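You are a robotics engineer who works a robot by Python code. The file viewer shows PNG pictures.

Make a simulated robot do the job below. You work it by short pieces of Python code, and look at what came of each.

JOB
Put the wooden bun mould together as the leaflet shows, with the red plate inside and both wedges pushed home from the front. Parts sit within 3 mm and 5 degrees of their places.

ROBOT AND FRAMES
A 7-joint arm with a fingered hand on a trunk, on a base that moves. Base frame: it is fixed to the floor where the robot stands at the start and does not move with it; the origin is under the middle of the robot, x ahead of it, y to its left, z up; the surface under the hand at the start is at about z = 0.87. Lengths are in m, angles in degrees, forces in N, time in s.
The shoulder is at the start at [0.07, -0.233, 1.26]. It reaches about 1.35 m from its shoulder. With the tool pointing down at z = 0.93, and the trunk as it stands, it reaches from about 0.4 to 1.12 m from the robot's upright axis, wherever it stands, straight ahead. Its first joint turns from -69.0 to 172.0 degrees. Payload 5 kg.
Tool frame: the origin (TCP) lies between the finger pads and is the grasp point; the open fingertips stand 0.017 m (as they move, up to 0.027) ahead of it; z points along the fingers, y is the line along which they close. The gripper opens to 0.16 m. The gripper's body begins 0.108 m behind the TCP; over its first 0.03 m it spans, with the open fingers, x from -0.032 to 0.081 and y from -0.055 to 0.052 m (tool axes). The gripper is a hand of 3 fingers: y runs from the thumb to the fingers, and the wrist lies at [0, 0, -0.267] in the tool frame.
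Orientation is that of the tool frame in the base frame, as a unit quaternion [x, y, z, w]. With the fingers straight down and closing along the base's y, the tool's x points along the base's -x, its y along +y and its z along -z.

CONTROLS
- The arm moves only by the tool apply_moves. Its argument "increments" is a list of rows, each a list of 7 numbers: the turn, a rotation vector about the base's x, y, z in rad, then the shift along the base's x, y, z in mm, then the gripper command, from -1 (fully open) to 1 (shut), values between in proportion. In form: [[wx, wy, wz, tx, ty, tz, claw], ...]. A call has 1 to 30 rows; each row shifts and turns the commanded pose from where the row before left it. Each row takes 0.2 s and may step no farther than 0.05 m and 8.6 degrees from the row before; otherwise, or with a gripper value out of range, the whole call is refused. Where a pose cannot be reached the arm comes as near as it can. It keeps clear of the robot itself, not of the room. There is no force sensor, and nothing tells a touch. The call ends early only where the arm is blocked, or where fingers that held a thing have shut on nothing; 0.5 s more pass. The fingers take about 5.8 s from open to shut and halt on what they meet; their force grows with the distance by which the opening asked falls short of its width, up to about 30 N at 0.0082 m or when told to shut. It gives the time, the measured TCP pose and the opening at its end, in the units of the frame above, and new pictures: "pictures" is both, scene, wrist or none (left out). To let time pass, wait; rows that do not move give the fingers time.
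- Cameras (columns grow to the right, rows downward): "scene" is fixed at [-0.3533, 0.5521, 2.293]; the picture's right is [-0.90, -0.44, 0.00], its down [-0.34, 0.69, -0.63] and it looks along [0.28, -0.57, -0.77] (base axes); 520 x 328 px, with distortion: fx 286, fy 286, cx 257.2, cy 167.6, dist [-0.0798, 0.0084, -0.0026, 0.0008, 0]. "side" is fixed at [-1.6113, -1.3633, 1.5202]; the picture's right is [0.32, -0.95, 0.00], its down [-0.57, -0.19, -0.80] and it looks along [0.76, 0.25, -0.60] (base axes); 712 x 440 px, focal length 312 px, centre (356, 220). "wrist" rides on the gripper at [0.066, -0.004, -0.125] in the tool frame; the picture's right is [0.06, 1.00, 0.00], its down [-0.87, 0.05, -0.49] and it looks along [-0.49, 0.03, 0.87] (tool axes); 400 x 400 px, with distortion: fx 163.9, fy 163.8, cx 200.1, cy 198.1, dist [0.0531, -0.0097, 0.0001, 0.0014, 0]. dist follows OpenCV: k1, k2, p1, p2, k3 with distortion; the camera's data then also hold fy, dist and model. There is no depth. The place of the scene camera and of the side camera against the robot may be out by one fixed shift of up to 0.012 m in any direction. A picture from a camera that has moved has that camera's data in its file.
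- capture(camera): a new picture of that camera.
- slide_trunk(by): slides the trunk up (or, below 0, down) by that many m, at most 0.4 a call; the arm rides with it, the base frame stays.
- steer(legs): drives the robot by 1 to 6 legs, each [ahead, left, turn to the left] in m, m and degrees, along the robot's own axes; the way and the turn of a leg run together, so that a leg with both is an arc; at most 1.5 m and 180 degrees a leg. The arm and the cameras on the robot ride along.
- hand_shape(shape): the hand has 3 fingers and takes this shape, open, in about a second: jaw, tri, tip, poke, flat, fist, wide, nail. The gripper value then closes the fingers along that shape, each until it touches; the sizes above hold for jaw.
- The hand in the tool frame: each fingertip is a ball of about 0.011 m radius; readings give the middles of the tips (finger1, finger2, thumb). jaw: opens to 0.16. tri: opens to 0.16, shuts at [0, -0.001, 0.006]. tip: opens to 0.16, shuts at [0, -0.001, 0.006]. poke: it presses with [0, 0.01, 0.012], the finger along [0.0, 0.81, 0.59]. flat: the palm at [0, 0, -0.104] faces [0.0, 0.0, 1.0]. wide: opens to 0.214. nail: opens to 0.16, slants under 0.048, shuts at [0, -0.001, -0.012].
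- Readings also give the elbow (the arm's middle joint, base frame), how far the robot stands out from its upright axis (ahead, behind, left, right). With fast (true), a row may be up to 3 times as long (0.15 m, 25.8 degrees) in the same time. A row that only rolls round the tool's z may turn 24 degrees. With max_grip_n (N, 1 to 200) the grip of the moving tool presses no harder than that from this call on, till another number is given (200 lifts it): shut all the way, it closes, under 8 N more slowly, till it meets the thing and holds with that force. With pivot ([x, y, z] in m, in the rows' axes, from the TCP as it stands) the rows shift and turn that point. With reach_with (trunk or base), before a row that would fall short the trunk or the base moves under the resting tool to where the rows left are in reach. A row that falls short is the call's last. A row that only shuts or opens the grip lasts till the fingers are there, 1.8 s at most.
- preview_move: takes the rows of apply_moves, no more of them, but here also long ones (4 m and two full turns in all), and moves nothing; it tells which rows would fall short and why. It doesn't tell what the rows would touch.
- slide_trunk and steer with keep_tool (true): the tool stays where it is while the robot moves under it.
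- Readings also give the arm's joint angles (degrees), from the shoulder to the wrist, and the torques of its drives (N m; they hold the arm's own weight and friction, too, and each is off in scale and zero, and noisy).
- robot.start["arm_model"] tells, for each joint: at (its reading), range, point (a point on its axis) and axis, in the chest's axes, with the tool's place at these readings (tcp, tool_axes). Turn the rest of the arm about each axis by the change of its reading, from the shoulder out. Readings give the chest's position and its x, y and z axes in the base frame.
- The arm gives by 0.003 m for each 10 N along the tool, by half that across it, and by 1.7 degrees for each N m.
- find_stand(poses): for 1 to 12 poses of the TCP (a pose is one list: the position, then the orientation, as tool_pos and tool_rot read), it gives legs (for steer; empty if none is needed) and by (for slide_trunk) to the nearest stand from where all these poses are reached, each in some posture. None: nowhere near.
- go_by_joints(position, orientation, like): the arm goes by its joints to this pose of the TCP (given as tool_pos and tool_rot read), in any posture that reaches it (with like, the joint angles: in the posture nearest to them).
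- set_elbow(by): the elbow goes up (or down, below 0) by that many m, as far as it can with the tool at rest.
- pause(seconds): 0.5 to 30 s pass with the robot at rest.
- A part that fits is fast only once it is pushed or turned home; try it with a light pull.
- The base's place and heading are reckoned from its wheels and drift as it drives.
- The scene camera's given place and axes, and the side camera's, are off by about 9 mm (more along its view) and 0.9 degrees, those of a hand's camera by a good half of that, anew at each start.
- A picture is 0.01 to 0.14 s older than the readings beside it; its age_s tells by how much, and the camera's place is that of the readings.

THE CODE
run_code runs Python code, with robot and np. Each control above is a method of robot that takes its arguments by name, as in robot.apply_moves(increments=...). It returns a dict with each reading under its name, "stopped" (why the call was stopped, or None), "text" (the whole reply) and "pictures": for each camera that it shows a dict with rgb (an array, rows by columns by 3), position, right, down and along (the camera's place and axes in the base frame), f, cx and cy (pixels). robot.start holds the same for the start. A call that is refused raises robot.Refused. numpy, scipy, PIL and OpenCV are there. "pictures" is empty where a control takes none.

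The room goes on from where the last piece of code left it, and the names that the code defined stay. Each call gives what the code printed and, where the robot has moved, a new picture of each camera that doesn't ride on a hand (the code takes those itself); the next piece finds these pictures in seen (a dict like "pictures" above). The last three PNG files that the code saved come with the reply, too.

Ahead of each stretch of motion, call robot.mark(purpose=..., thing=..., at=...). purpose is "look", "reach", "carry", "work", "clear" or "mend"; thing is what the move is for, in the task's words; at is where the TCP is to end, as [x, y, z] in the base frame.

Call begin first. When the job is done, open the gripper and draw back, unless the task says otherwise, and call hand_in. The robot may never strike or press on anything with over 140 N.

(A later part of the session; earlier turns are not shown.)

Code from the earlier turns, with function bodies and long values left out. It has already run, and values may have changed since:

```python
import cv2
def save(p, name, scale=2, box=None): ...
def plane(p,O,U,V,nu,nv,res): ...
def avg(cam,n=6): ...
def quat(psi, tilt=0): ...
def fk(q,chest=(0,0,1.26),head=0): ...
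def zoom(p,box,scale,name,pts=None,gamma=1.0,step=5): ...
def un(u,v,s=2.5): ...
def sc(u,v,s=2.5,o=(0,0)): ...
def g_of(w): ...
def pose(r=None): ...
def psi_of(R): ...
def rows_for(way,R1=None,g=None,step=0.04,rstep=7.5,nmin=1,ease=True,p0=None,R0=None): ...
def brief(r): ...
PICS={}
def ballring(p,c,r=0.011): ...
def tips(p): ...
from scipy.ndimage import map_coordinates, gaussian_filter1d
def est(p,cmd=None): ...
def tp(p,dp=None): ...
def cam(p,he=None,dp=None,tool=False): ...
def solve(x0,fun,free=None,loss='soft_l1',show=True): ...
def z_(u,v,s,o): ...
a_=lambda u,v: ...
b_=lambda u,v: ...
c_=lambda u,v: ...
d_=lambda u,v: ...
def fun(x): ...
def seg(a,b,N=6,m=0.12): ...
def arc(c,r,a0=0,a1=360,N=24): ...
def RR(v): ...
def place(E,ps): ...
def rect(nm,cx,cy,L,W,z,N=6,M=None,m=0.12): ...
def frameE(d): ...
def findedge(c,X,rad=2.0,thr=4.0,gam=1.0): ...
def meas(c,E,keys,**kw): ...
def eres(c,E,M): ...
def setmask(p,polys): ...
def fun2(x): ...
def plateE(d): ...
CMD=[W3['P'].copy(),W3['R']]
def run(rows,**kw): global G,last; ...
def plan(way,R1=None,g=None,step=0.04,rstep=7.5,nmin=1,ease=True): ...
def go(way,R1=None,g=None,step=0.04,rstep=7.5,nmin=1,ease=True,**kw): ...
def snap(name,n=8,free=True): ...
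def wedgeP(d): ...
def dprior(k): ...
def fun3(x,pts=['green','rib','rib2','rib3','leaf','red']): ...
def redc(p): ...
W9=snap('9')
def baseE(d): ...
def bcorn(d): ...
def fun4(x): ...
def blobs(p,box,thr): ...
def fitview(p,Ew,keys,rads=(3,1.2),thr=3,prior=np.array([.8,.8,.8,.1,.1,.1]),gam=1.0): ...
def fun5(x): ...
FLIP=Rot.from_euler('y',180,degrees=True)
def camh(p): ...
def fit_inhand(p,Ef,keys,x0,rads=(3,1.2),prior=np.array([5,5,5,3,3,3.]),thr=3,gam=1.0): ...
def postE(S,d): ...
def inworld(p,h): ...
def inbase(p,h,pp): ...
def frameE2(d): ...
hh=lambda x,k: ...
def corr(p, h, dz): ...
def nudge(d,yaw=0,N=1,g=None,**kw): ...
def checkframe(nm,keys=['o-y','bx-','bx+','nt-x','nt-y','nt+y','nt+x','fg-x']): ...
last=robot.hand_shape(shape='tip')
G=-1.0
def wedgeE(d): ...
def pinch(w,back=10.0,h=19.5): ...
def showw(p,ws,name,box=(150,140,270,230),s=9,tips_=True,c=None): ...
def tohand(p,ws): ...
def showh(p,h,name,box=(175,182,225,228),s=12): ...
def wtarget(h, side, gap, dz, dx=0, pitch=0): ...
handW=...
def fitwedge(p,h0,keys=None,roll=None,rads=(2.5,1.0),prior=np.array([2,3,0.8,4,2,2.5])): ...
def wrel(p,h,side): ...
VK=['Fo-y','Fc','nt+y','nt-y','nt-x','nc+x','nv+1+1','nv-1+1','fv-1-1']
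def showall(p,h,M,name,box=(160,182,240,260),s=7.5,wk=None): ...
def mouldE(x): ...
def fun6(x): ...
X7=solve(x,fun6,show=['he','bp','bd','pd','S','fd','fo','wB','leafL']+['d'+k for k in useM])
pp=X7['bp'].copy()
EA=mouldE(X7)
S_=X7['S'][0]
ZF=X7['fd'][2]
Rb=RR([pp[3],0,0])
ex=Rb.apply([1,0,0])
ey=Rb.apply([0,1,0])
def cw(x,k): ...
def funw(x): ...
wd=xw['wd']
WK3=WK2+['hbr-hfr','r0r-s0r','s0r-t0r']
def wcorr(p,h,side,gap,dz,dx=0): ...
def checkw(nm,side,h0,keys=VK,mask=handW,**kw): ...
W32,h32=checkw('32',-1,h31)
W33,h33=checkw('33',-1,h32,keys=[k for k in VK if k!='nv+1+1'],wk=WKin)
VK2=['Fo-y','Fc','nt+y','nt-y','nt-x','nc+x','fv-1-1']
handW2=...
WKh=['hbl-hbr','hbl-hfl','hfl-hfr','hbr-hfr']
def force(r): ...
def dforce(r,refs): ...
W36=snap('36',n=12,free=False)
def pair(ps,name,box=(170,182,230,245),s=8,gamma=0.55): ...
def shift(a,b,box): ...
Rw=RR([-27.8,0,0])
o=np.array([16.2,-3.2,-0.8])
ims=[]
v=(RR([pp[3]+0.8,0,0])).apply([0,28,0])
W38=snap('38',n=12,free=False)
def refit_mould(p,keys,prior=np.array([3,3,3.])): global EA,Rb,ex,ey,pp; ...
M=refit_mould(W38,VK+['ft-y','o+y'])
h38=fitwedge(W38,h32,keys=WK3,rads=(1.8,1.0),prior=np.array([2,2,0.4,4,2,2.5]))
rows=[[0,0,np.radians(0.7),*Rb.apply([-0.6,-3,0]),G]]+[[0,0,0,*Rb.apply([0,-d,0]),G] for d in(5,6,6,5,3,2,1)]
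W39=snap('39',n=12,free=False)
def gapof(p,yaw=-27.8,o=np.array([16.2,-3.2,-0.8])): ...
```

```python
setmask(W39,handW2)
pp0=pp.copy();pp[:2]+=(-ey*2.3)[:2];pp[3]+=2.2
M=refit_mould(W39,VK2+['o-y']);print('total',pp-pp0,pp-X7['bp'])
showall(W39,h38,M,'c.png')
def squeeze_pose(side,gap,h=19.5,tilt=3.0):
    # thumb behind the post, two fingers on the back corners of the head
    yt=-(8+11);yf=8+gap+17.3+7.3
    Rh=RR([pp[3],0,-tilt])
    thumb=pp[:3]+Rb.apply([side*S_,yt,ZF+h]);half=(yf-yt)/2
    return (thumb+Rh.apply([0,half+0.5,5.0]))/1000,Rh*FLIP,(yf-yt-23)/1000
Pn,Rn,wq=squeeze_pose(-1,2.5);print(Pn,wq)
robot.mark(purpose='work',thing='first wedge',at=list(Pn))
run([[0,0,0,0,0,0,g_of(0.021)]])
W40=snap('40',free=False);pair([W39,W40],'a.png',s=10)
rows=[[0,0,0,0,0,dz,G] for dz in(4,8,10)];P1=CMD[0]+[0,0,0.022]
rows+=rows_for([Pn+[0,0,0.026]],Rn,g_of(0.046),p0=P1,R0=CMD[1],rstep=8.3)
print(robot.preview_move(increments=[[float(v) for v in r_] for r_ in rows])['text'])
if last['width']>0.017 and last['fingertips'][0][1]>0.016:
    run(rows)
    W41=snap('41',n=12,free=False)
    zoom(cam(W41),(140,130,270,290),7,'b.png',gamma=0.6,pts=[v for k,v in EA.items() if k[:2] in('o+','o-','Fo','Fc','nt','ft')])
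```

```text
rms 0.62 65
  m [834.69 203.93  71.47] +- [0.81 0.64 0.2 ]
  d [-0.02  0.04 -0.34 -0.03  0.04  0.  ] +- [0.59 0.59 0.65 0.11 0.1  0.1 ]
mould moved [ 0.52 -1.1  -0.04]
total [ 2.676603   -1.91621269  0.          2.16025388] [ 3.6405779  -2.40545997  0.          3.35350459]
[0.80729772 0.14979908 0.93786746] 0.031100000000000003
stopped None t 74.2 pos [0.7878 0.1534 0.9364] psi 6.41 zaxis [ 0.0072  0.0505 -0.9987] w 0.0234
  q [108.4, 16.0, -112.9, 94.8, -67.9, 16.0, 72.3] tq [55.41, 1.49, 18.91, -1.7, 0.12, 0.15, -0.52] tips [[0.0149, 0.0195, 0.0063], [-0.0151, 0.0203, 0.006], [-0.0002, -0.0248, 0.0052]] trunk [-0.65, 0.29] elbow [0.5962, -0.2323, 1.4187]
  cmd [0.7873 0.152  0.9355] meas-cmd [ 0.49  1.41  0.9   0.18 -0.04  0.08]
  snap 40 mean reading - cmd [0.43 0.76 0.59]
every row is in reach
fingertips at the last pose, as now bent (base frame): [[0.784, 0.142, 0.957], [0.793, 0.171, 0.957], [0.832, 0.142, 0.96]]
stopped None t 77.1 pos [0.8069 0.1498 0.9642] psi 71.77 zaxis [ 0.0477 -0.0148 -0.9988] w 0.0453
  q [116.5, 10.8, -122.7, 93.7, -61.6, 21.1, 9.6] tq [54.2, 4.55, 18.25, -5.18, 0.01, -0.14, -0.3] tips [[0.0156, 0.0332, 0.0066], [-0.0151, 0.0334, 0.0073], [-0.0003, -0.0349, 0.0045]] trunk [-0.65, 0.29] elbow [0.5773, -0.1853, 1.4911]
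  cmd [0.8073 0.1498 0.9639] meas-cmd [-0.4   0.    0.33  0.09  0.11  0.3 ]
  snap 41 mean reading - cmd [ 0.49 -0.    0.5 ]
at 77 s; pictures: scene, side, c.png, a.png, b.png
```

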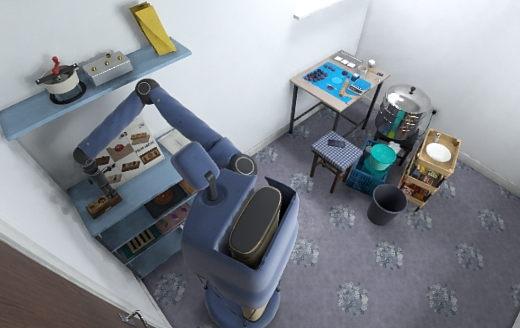

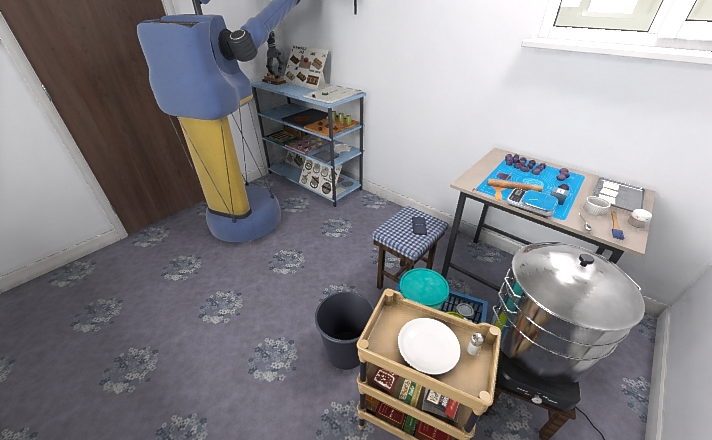

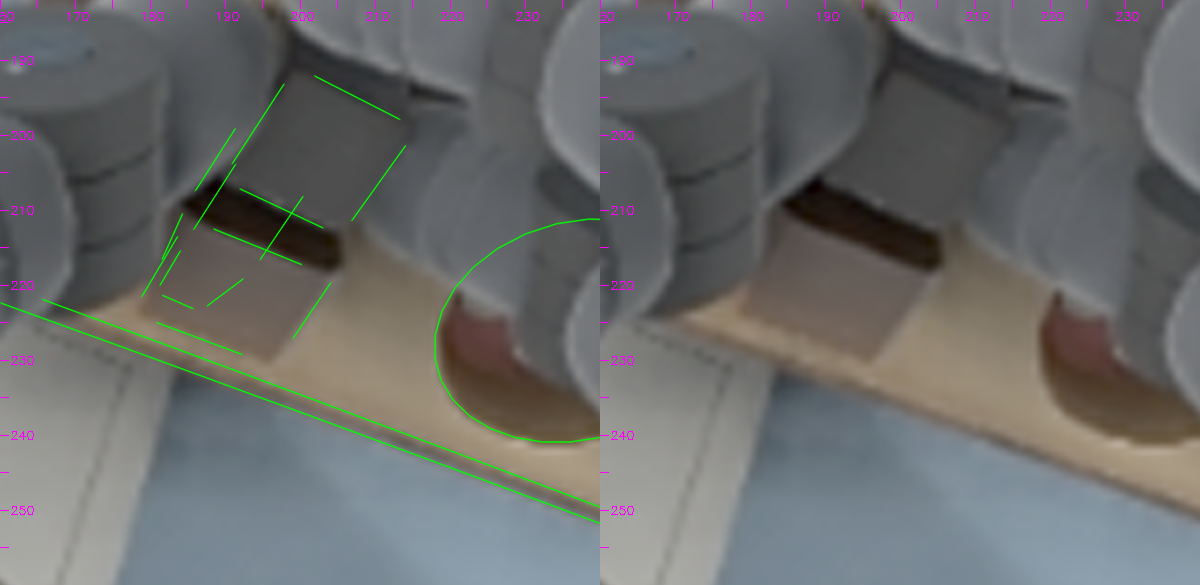

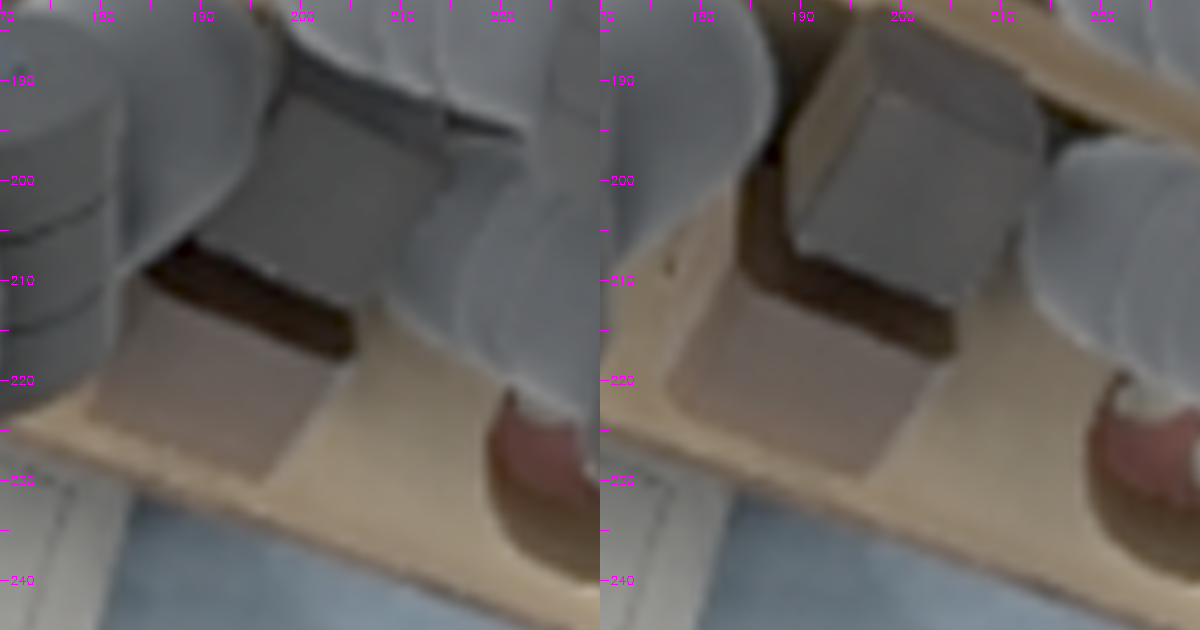

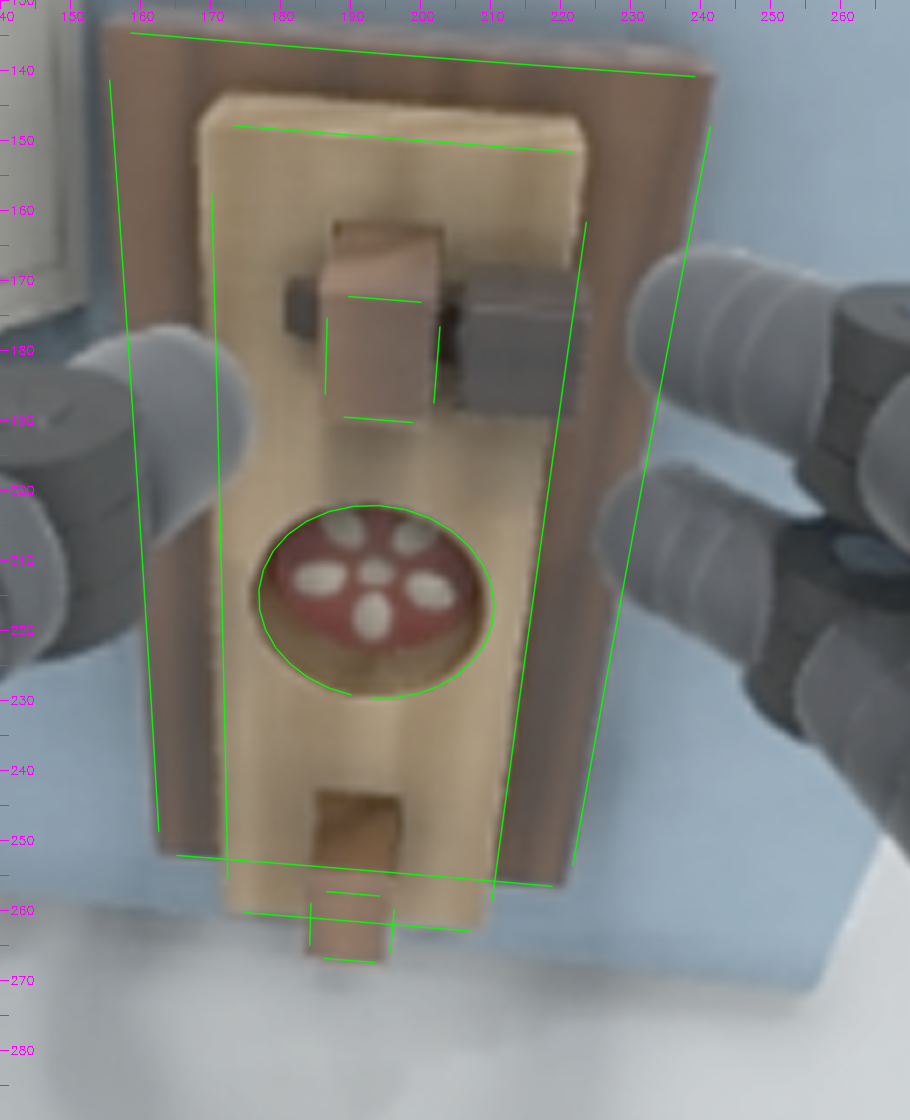

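```python
handS=[[(100,178),(152,176),(172,175),(179,188),(174,202),(164,210),(161,224),(140,230),(100,240)],[(228,170),(238,162),(330,162),(330,250),(260,238),(246,232),(244,221),(223,213),(224,200),(232,192)]]
setmask(W41,handS)
SK=['o+y','o-y','Fo-y','Fo+y','Fc','nt+y','nt-y','ft+y','ft-y','ft+x','Fo+x']
M=refit_mould(W41,SK)
def wedge_on(side,v):
    # v: left, gap, up, yaw, pitch, roll
    return np.r_[pp[:3]+Rb.apply([side*S_+v[0],8+v[1],ZF+v[2]]),pp[3]-90+v[3],v[4],v[5]]
def fit_seated(ps,side,v0,keys,prior=np.array([1,5,.3,3,2,2]),rads=(2,1.0)):
    x={'v':np.array(v0,float)}
    for rad in rads:
        Ms=[meas(cam(p),place(wedgeE(wd),wedge_on(side,x['v'])),k,rad=rad,thr=1.2) for p,k in zip(ps,keys)]
        x=solve(x,lambda x:np.concatenate([(x['v']-v0)/prior]+[eres(cam(p),place(wedgeE(wd),wedge_on(side,x['v'])),M_)/0.4 for p,M_ in zip(ps,Ms)]),show=rad==rads[-1])
    return x['v']
v41=fit_seated([W41],-1,[0,4.2,0,0,0,0],[['hfl-hfr','hbl-hfl','hbl-hbr','gbr-gfr','tl-tr','hbr-hfr']])
zoom(cam(W41),(170,155,235,200),16,'a.png',gamma=0.6,pts=list(place(wedgeE(wd),wedge_on(-1,v41)).values()))
Pn,Rn,wq=squeeze_pose(-1,2.0)
P,R=tp(W41);Pc=CMD[0]+Pn-P+ex*v41[0]/1000*0.5;Rc_=Rn*R.inv()*CMD[1];print((Pc-CMD[0])*1000)
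go([Pc+[0,0,0.014],Pc],Rc_,g_of(0.043),step=0.008)
W42=snap('42',n=12,free=False)
zoom(cam(W42),(150,160,260,230),10,'b.png',gamma=0.6,pts=[v for k,v in EA.items() if k[:2] in('Fo','Fc','nt')])
print('force',dforce(last,[W41['r']]))
```

```text
rms 0.7 127
  m [835.39 202.96  71.43] +- [0.61 0.65 0.12]
  d [-0.03  0.04 -0.67  0.01  0.02  0.  ] +- [0.59 0.59 0.34 0.09 0.09 0.1 ]
mould moved [ 0.7  -0.97 -0.04]
rms 0.71 48
  v [ 0.78  4.49 -0.04  2.56  0.67 -1.61] +- [0.29 0.17 0.29 1.24 0.7  0.81]
[  0.55999607  -0.69590522 -25.8151741 ]
stopped None t 78.5 pos [0.8083 0.148  0.9372] psi 71.04 zaxis [ 0.0476 -0.0151 -0.9988] w 0.0433
  q [114.6, 10.8, -123.1, 93.4, -61.0, 19.4, 10.1] tq [55.36, 3.02, 17.69, -4.69, 0.03, -0.01, -0.47] tips [[0.0148, 0.0316, 0.007], [-0.015, 0.0319, 0.007], [0.0002, -0.0342, 0.0047]] trunk [-0.65, 0.29] elbow [0.5861, -0.1875, 1.4697]
  cmd [0.8079 0.1491 0.9381] meas-cmd [ 0.44 -1.1  -0.85  0.19  0.17 -0.13]
  snap 42 mean reading - cmd [ 1.3  -0.81 -0.28]
force [-0.   0.6  0.7]
at 79 s; pictures: scene, side, a.png, b.png
```

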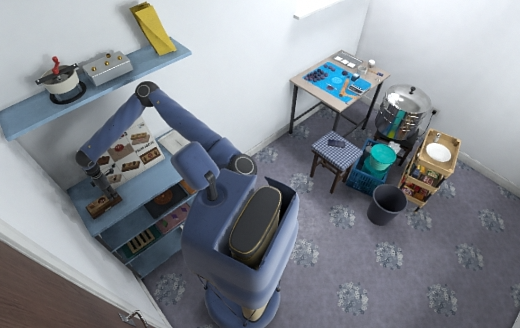

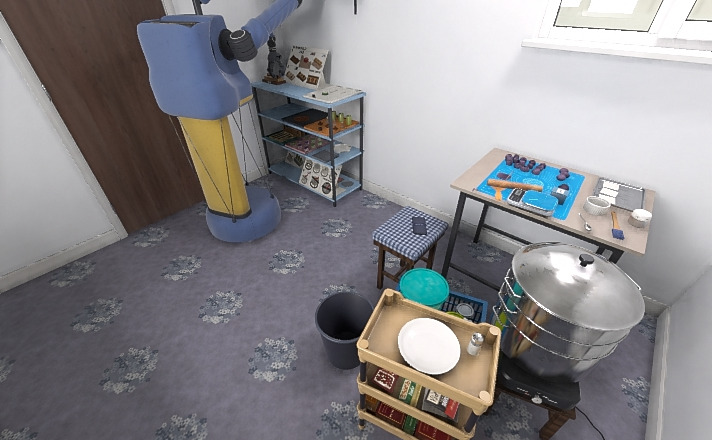

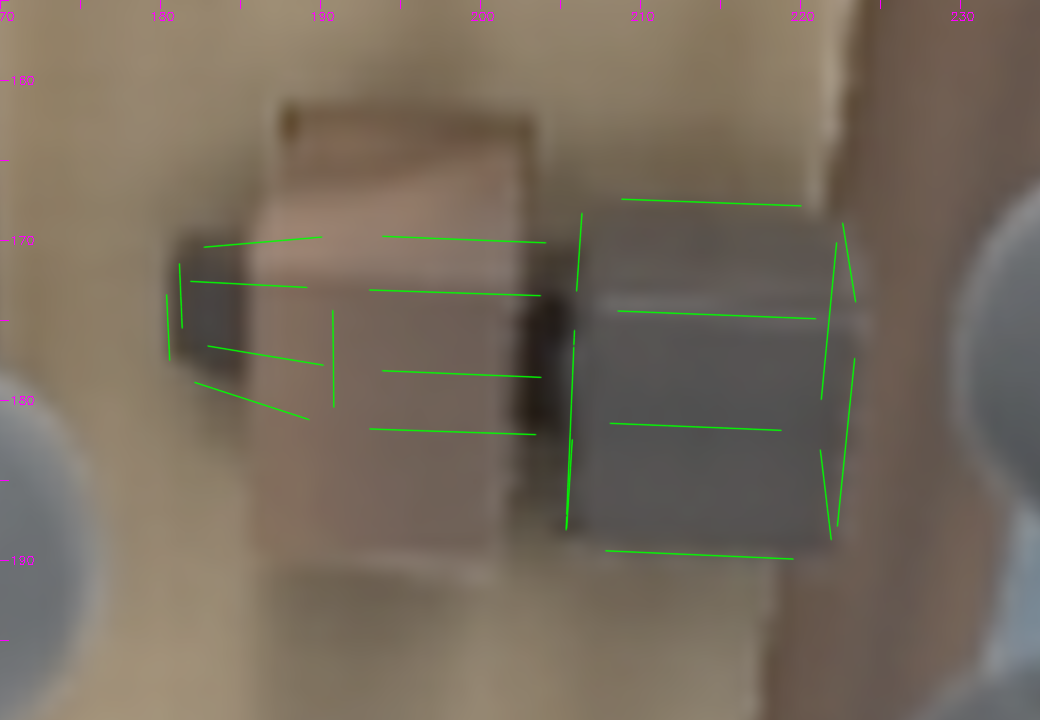

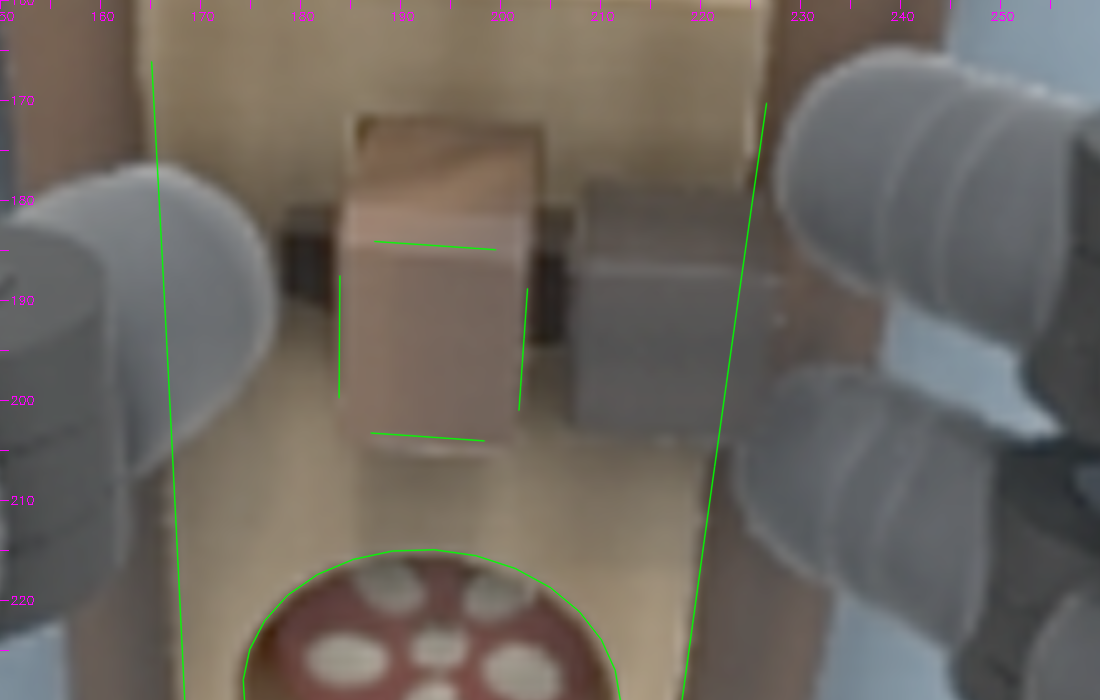

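```python
run([[0,0,0,0,0,0,g_of(0.018)],[0,0,0,0,0,0,g_of(0.018)],[0,0,0,0,0,0,g_of(0.018)]],max_grip_n=20)
W43=snap('43',n=12,free=False)
zoom(cam(W43),(150,160,260,230),10,'b.png',gamma=0.6)
print('force',dforce(last,[W41['r'],W42['r']]))
```

```text
stopped None t 80.4 pos [0.8088 0.148  0.9373] psi 71.10 zaxis [ 0.0437 -0.013  -0.999 ] w 0.0278
  q [114.6, 10.8, -123.2, 93.3, -61.0, 19.5, 9.9] tq [57.62, 4.03, 18.7, -6.62, -0.14, -0.19, -0.33] tips [[0.0151, 0.0232, 0.0061], [-0.015, 0.0237, 0.0059], [-0.0005, -0.0252, 0.0035]] trunk [-0.65, 0.29] elbow [0.5861, -0.1875, 1.4697]
  cmd [0.8079 0.1491 0.9381] meas-cmd [ 0.94 -1.1  -0.75  0.31  0.39 -0.06]
  snap 43 mean reading - cmd [ 1.24 -0.54 -0.96]
force [-0.3 -0.5  3.6]
at 80 s; pictures: scene, side, b.png
```

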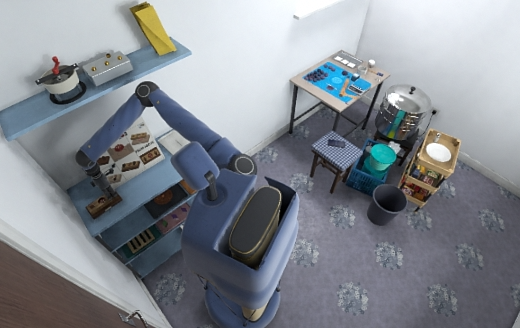

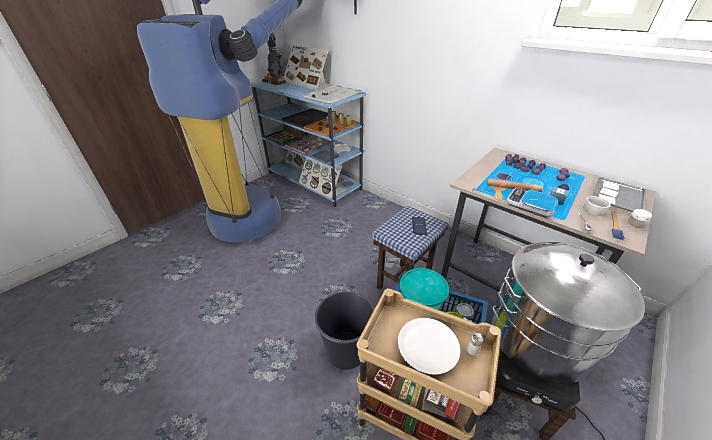

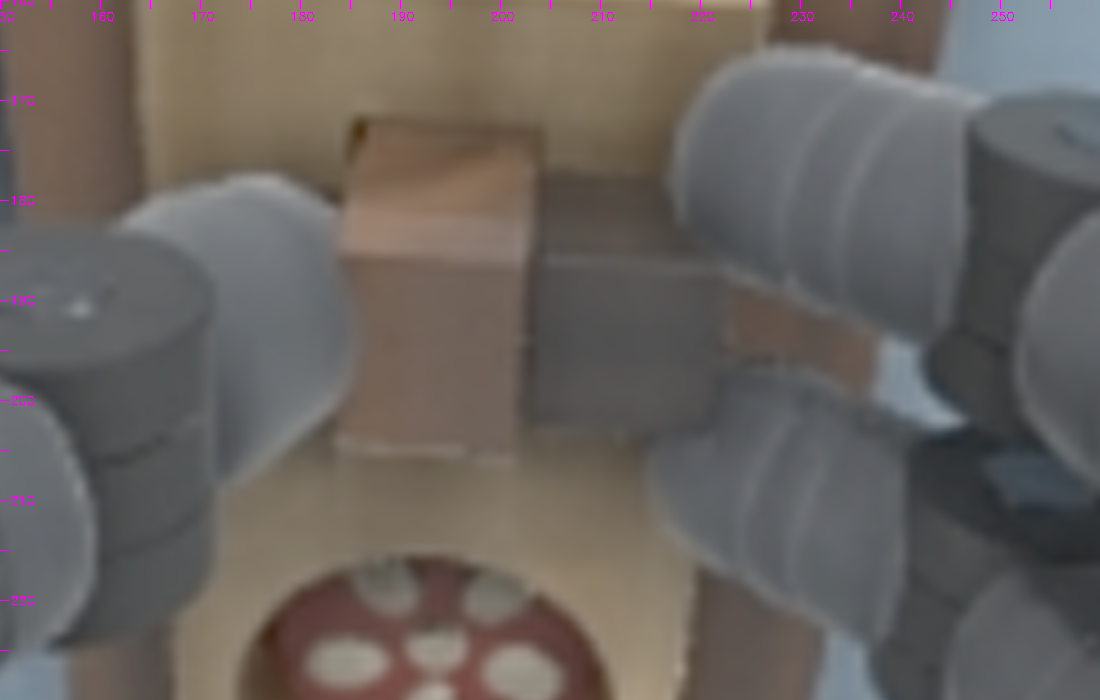

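```python
run([[0,0,0,0,0,0,g_of(0.038)]])
W44=snap('44',n=12,free=False);setmask(W44,[[(100,178),(152,176),(176,175),(183,188),(178,204),(168,212),(165,226),(140,230),(100,240)],[(222,170),(232,162),(330,162),(330,250),(260,238),(242,232),(240,221),(218,213),(219,200),(228,192)]])
M=refit_mould(W44,SK)
v44=fit_seated([W44],-1,[0,0.3,0,0,0,0],[['hbl-hfl','hbl-hbr','gbr-gfr','hbr-hfr']])
zoom(cam(W44),(165,165,235,215),14,'a.png',gamma=0.6)
def side_pinch(side,back=12.3,phi=26.0,h=20.8):
    w=wedge_on(side,np.zeros(6));psi=w[3]+phi
    mid=w[:3]+RR([w[3],0,0]).apply([-back,0,0])
    # middle of the head, in the hand frame, as measured in the first pinch
    return (mid-RR([psi,0,0]).apply([7.8,0.3,0])+[0,0,h])/1000,quat(psi)
Pn,Rn=side_pinch(-1);print(Pn,wtarget(h38,-1,0,0)[0])
Pc=Pn-np.array([0.0005,0.0007,0])
robot.mark(purpose='work',thing='first wedge',at=list(Pn))
rows=[[0,0,0,0,0,dz,G] for dz in(5,9,8)];P1=CMD[0]+[0,0,0.022]
rows+=rows_for([Pc+[0,0,0.025]],Rn,g_of(0.022),p0=P1,R0=CMD[1],rstep=8.3,ease=False)
rows+=[[0,0,0,0,0,-dz,g_of(0.022)] for dz in(5,8,7,5)]
print(robot.preview_move(increments=[[float(v) for v in r_] for r_ in rows])['text'])
if last['width']>0.035:
    run(rows)
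    W45=snap('45',n=12,free=False)
    zoom(cam(W45),(150,160,260,245),10,'b.png',gamma=0.6,pts=[v for k,v in EA.items() if k[:2] in('Fo','Fc','nt')])
```

```text
stopped None t 81.8 pos [0.809  0.1479 0.9397] psi 71.11 zaxis [ 0.0465 -0.0135 -0.9988] w 0.0361
  q [114.7, 10.8, -123.1, 93.3, -61.0, 19.5, 10.0] tq [55.05, 5.05, 16.98, -4.06, 0.06, -0.16, -0.33] tips [[0.0151, 0.029, 0.0064], [-0.0154, 0.0284, 0.0064], [-0.0004, -0.0297, 0.0051]] trunk [-0.65, 0.29] elbow [0.5831, -0.1876, 1.473]
  cmd [0.8079 0.1491 0.9381] meas-cmd [ 1.14 -1.2   1.65  0.28  0.23 -0.06]
  snap 44 mean reading - cmd [ 1.71 -0.86  1.18]
rms 0.53 127
  m [835.87 203.22  71.74] +- [0.61 0.64 0.12]
  d [-0.02 -0.01 -0.51 -0.   -0.01  0.  ] +- [0.59 0.59 0.28 0.08 0.08 0.1 ]
mould moved [0.48 0.27 0.3 ]
rms 0.58 31
  v [ 0.44  0.36  0.07 -0.23  0.33  1.1 ] +- [0.29 0.63 0.3  1.44 1.88 0.65]
[0.7900936  0.15123087 0.93561617] [0.793228   0.14886273 0.93556379]
every row is in reach
fingertips at the last pose, as now bent (base frame): [[0.771, 0.178, 0.93], [0.801, 0.182, 0.929], [0.794, 0.121, 0.931]]
stopped None t 85.1 pos [0.7898 0.1497 0.9353] psi 8.02 zaxis [ 0.0016  0.0061 -1.    ] w 0.0223
  q [109.1, 14.2, -114.0, 93.4, -69.6, 17.0, 70.5] tq [56.2, 3.86, 21.15, -2.17, 0.37, -0.04, -0.32] tips [[0.0154, 0.0211, 0.0063], [-0.0151, 0.0211, 0.0059], [0.0003, -0.0229, 0.0051]] trunk [-0.65, 0.29] elbow [0.5976, -0.2173, 1.4269]
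  cmd [0.7896 0.1505 0.9356] meas-cmd [ 0.21 -0.83 -0.32  0.35 -0.09  0.29]
  snap 45 mean reading - cmd [ 0.5  -0.65 -0.13]
at 85 s; pictures: scene, side, a.png, b.png
```

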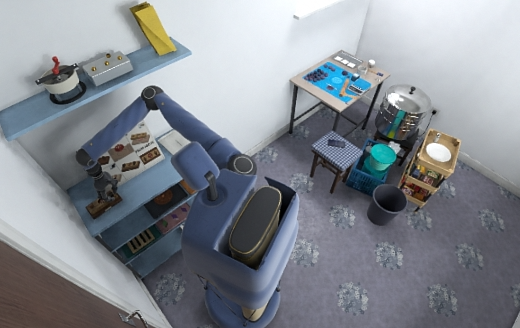

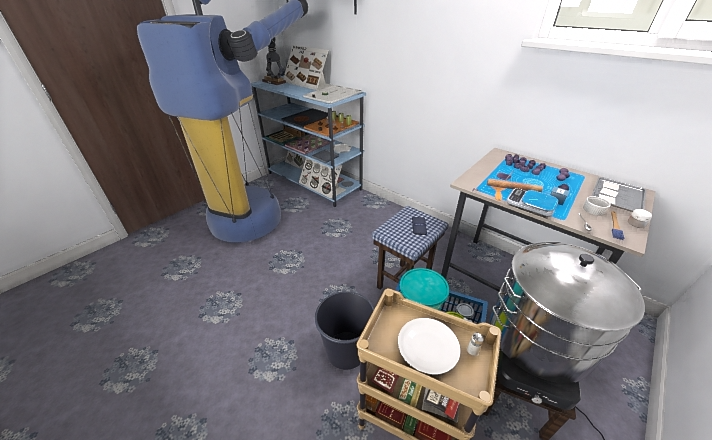

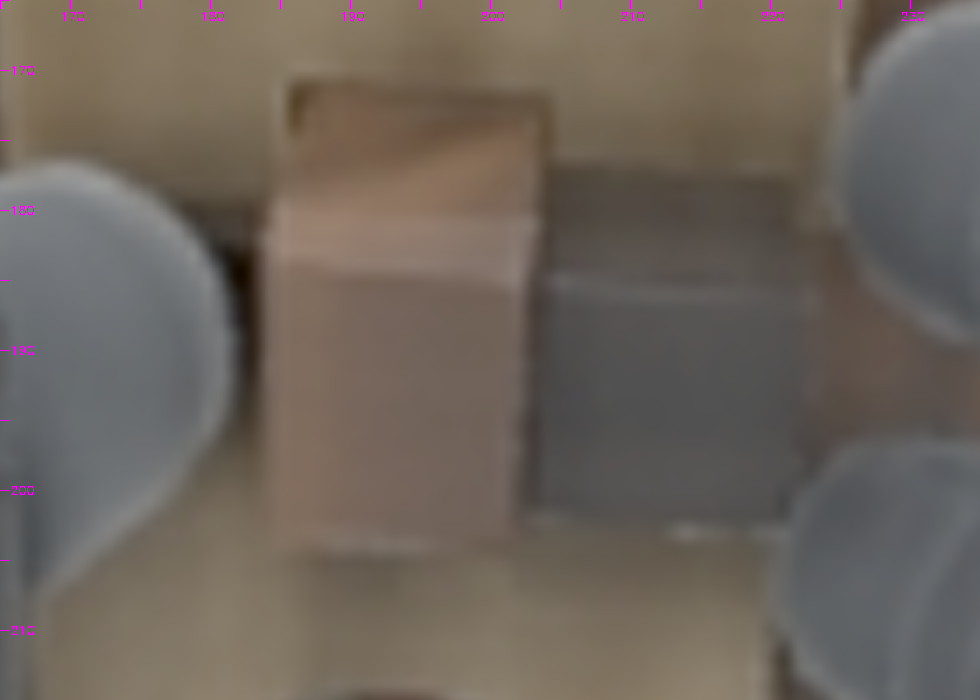

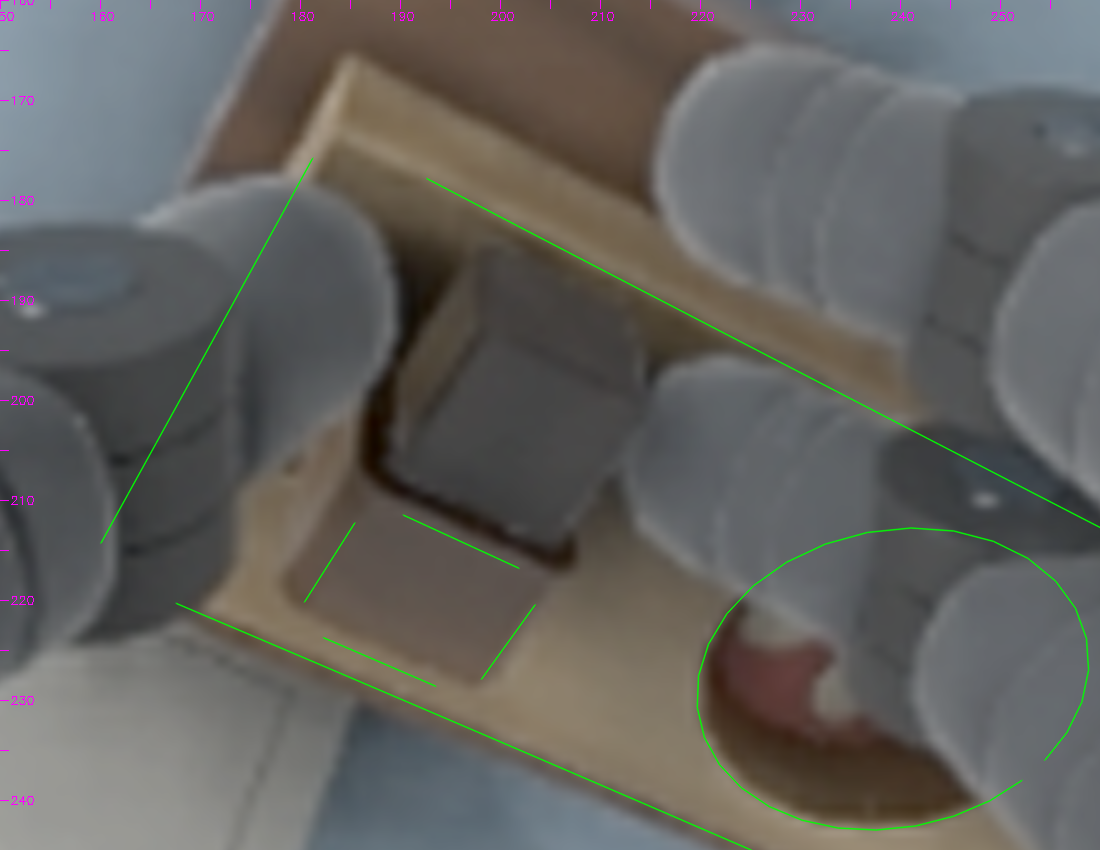

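```python
run([[0,0,0,0,0,0,g_of(0.006)]],max_grip_n=9)
W46=snap('46',n=12,free=False)
nudge([0,2.5,0],N=3)
W47=snap('47',n=12,free=False)
kw=dict(yaw=-26.3,o=np.array([18,-4,-0.8]))
ims=[gapof(p,**kw) for p in(W45,W46,W47)]
save(np.vstack(ims),'a.png',1);pair([W46,W47],'b.png',box=(160,180,230,250),s=8)
for p in(W46,W47):print('force',dforce(p['r'],[W45['r'],W40['r']]))
BX={'leaflet':(160,232,180,262),'post':(186,219,204,230),'head':(197,191,211,202),'hole':(215,232,245,246)}
print({k:shift(W46,W47,b) for k,b in BX.items()})
```

```text
stopped None t 86.4 pos [0.7898 0.1498 0.9357] psi 8.02 zaxis [ 0.0036  0.0063 -1.    ] w 0.0102
  q [109.1, 14.2, -114.0, 93.5, -69.6, 16.9, 70.4] tq [56.27, 3.67, 18.8, -2.95, -0.34, 0.12, -0.22] tips [[0.0148, 0.0103, 0.005], [-0.0152, 0.0173, 0.0075], [0.0, -0.0157, 0.0039]] trunk [-0.65, 0.29] elbow [0.5976, -0.2173, 1.4269]
  cmd [0.7896 0.1505 0.9356] meas-cmd [ 0.21 -0.73  0.08  0.36 -0.21  0.29]
  snap 46 mean reading - cmd [ 0.54 -0.56  0.27]
stopped None t 87.7 pos [0.7878 0.1503 0.9366] psi 8.02 zaxis [ 0.0036  0.0063 -1.    ] w 0.0093
  q [109.1, 14.2, -113.9, 93.8, -69.6, 16.8, 70.8] tq [55.59, 2.85, 18.39, -3.84, 0.1, 0.15, -0.54] tips [[0.015, 0.0087, 0.0055], [-0.0152, 0.0173, 0.0075], [0.0, -0.0157, 0.0039]] trunk [-0.65, 0.29] elbow [0.5976, -0.2173, 1.4269]
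  cmd [0.7872 0.1513 0.9356] meas-cmd [ 0.58 -1.01  0.98  0.36 -0.21  0.29]
  snap 47 mean reading - cmd [ 0.55 -0.33  0.72]
back edge -17.65 front edge -0.75 post edge 1.15 band 1.90 min 5.9
back edge -18.30 front edge -1.30 post edge 1.15 band 2.45 min 1.6
back edge -18.10 front edge -1.05 post edge 4.45 band 5.50 min 1.9
force [-1.7 -0.4  0.5]
force [-0.5 -0.5 -0.8]
{'leaflet': (array([-1.33,  1.15]), 0.993), 'post': (array([-2.03,  1.44]), 0.985), 'head': (array([-0.22, -0.12]), 0.925), 'hole': (array([-1.4 ,  1.17]), 0.953)}
at 88 s; pictures: scene, side, a.png, b.png
```

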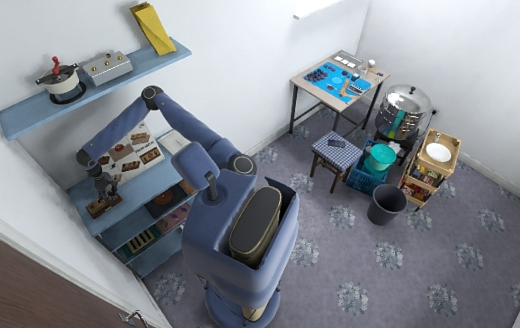

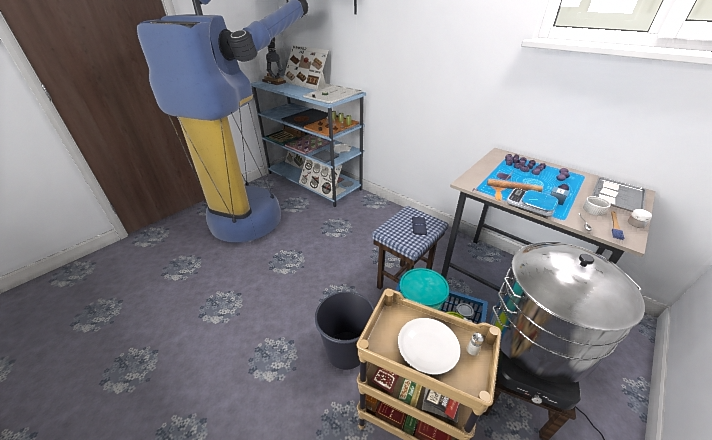

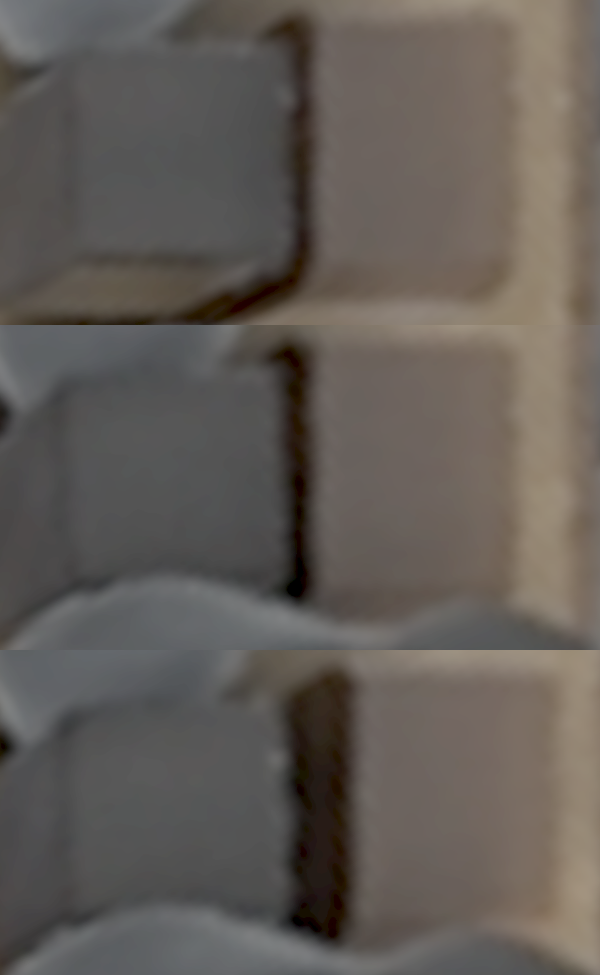

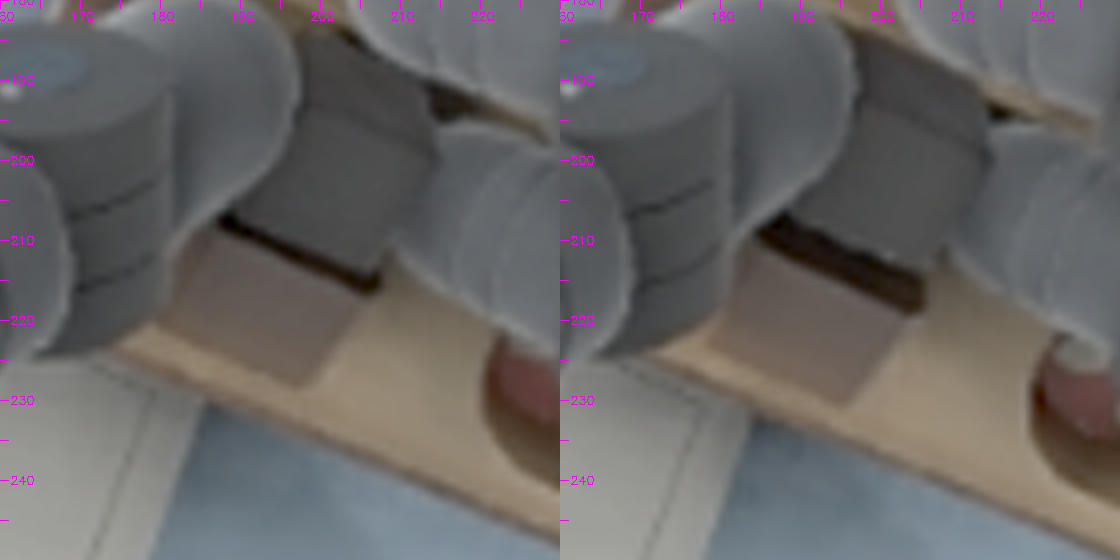

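```python
robot.mark(purpose='work',thing='first wedge',at=list(CMD[0]+ey*0.026))
run([[0,0,0,*Rb.apply(d),G] for d in([0,3,0],[0,7,0],[0,7,0],[0,6,0.7],[0,3.3,0.5])])
W48=snap('48',n=12,free=False);setmask(W48,handW)
M=refit_mould(W48,VK+['ft-y','o+y'])
h48=fitwedge(W48,np.array([17.5,-4.3,-20.4,-27,-0.5,-2]),keys=WK3+['hbl-gbl'],rads=(2,1.0),prior=np.array([2,2,0.5,4,2,3]));wrel(W48,h48,-1)
showall(W48,h48,M,'a.png')
```

```text
stopped None t 89.2 pos [0.7622 0.1611 0.9373] psi 8.02 zaxis [ 0.0036  0.0063 -1.    ] w 0.0089
  q [109.5, 14.2, -113.4, 97.1, -69.2, 16.0, 74.1] tq [55.1, 4.07, 19.79, -3.41, 0.25, 0.26, -0.45] tips [[0.0151, 0.0111, 0.0051], [-0.0152, 0.0173, 0.0075], [0.0, -0.0179, 0.0053]] trunk [-0.65, 0.29] elbow [0.5965, -0.2179, 1.4266]
  cmd [0.7622 0.1596 0.9368] meas-cmd [-0.04  1.54  0.48  0.36 -0.21  0.29]
  snap 48 mean reading - cmd [0.26 0.81 0.58]
rms 0.55 86
  m [834.95 204.45  71.73] +- [0.67 0.62 0.17]
  d [ 0.04 -0.05 -0.17 -0.01  0.1  -0.  ] +- [0.59 0.59 0.37 0.09 0.14 0.1 ]
mould moved [-0.92  1.23 -0.01]
rms 1.04 87
  h [ 17.72  -3.2  -20.73 -25.94   0.39   2.29] +- [0.44 0.17 0.56 0.51 0.41 0.86]
wedge head front (left, gap, up) [ 0.49 29.6   1.72] tip [0.65 1.6  1.54] yaw pitch roll [0.33 0.36 2.55]
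at 89 s; pictures: scene, side, a.png
```

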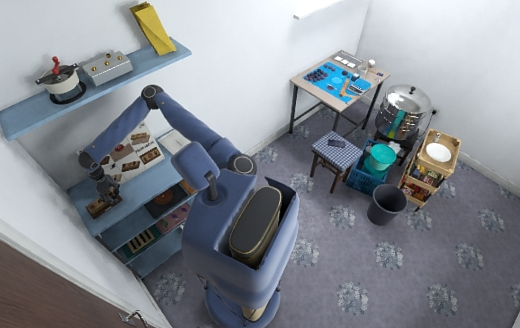

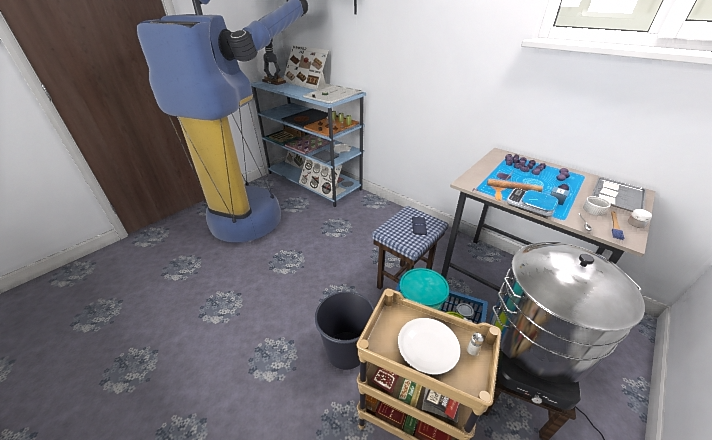

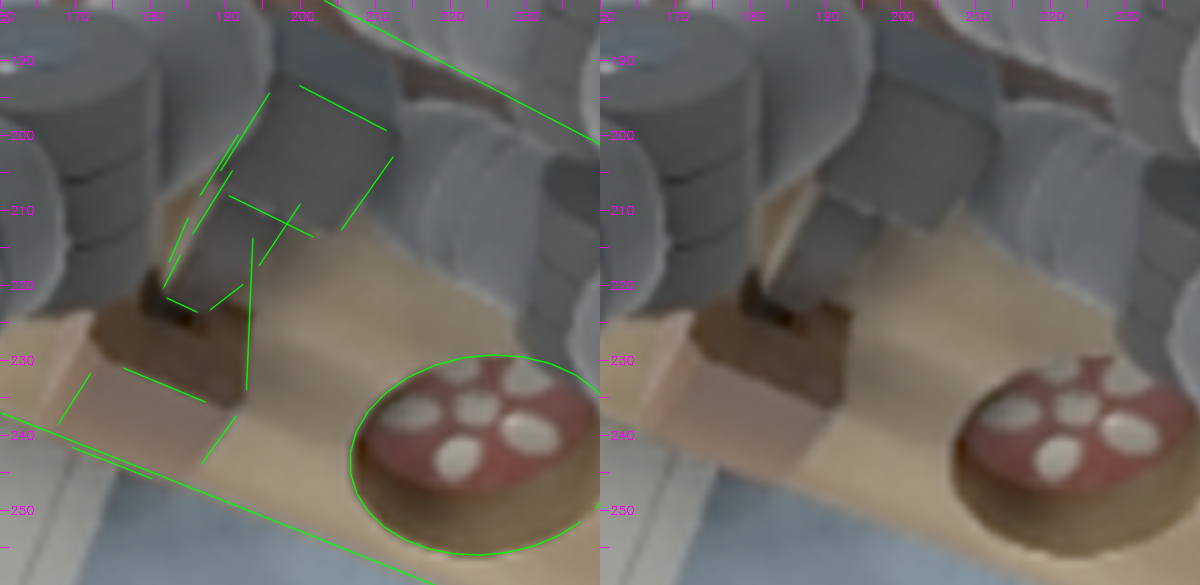

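```python
Pa,Ra=wcorr(W48,h48,-1,25,1.3,0.2);Pb,_=wcorr(W48,h48,-1,19,0.5,0.2);Pc,_=wcorr(W48,h48,-1,1.6,0.5,0.2)
robot.mark(purpose='work',thing='first wedge',at=list(wtarget(h48,-1,0,0)[0]))
rows=plan([Pa],Ra,nmin=2,ease=False)+[[0,0,0,*((Pb-Pa)*500),G]]*2+[[0,0,0,*((Pc-Pb)*1000*f),G] for f in(.2,.2,.2,.2,.13,.07)]
run(rows)
W49=snap('49',n=12,free=False)
ims=[gapof(p,**kw) for p in(W48,W49)];save(np.vstack(ims),'a.png',1)
print('force',dforce(last,[W45['r'],W47['r'],W48['r']]))
```

```text
stopped None t 91.5 pos [0.7878 0.153  0.9359] psi 7.67 zaxis [-0.0053 -0.0404 -0.9992] w 0.0086
  q [109.5, 12.2, -114.9, 92.2, -71.2, 17.7, 70.9] tq [55.87, 3.14, 18.34, -4.93, 0.1, -0.56, -0.44] tips [[0.0148, 0.0106, 0.0062], [-0.0147, 0.0157, 0.0064], [0.0, -0.0179, 0.0053]] trunk [-0.65, 0.29] elbow [0.6009, -0.1976, 1.4304]
  cmd [0.7889 0.1515 0.9357] meas-cmd [-1.12  1.48  0.21  0.22 -0.15  0.27]
  snap 49 mean reading - cmd [-0.45  0.99 -0.03]
back edge -17.85 front edge -0.85 post edge -2.30 band -1.45 min 24.7
back edge -20.30 front edge -3.10 post edge 8.65 band 11.75 min 3.9
force [ 0.  -2.6 -1.2]
at 92 s; pictures: scene, side, a.png
```

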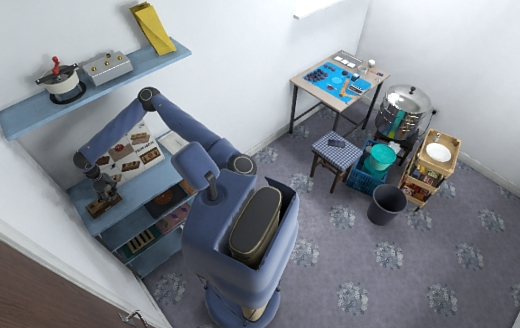

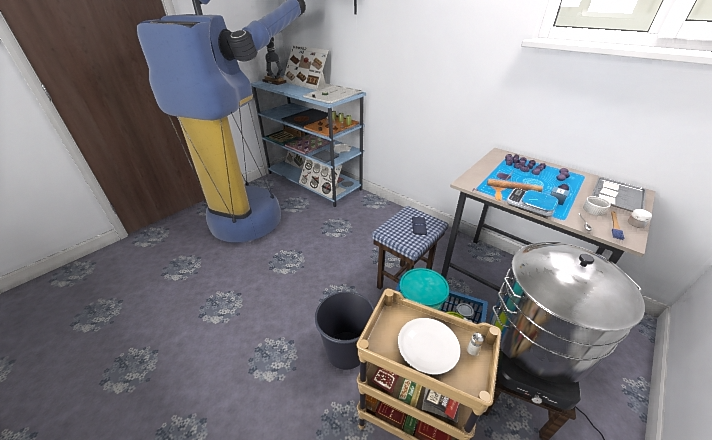

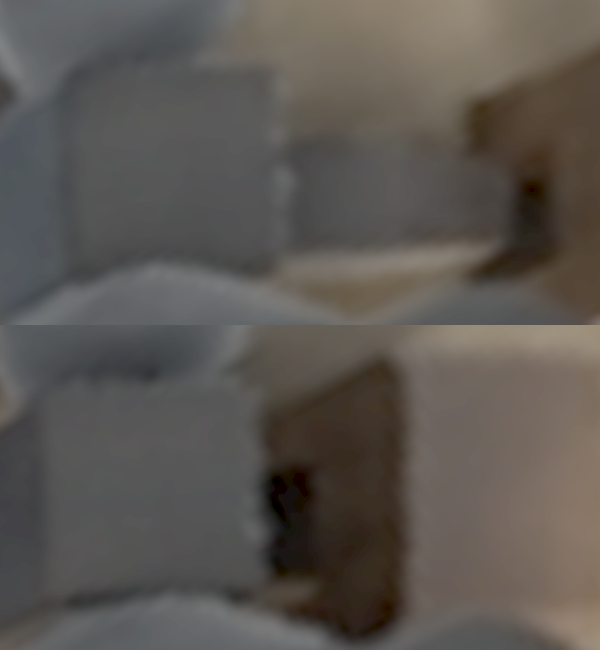

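```python
setmask(W49,handW2)
pp0=pp.copy();pp[:2]+=(-ey*2.5)[:2];pp[3]+=2.5
M=refit_mould(W49,VK2+['o-y']);print('total',pp-pp0,pp-X7['bp'])
h49=fitwedge(W49,h48+[-2,1,0,0,0,0],keys=WKh,rads=(2,1.0),prior=np.array([2,2,0.5,4,2,3]));wrel(W49,h49,-1)
showall(W49,h49,M,'a.png',box=(130,170,250,270),s=5)
L0=X7['leaf'];L1=X7['leafL'];nl=np.array([L1[1]-L0[1],-(L1[0]-L0[0]),0]);nl/=np.linalg.norm(nl)
def leafgap(pp): return [round(float(nl@(L1-(pp[:3]+RR([pp[3],0,0]).apply([s*94.3,-49.6,0])))),1) for s in(-1,1)]
print(leafgap(X7['bp']),leafgap(pp))
```

```text
rms 0.61 69
  m [838.05 202.59  73.11] +- [0.79 0.62 0.2 ]
  d [-0.03  0.04 -0.26  0.01  0.04  0.  ] +- [0.59 0.59 0.58 0.1  0.1  0.1 ]
mould moved [ 0.73 -1.07 -1.12]
total [ 3.10332395 -1.85842534  0.          1.38411992] [ 6.99887966 -3.74295512  0.          4.99425128]
rms 0.82 34
  h [ 15.47  -1.03 -20.43 -22.75   1.51   4.21] +- [0.81 0.92 0.57 1.62 1.31 2.47]
wedge head front (left, gap, up) [ 2.39 10.29  0.06] tip [  3.26 -17.69  -0.5 ] yaw pitch roll [1.78 1.15 1.84]
[20.4, 20.1] [4.5, 20.6]
at 92 s; pictures: a.png
```

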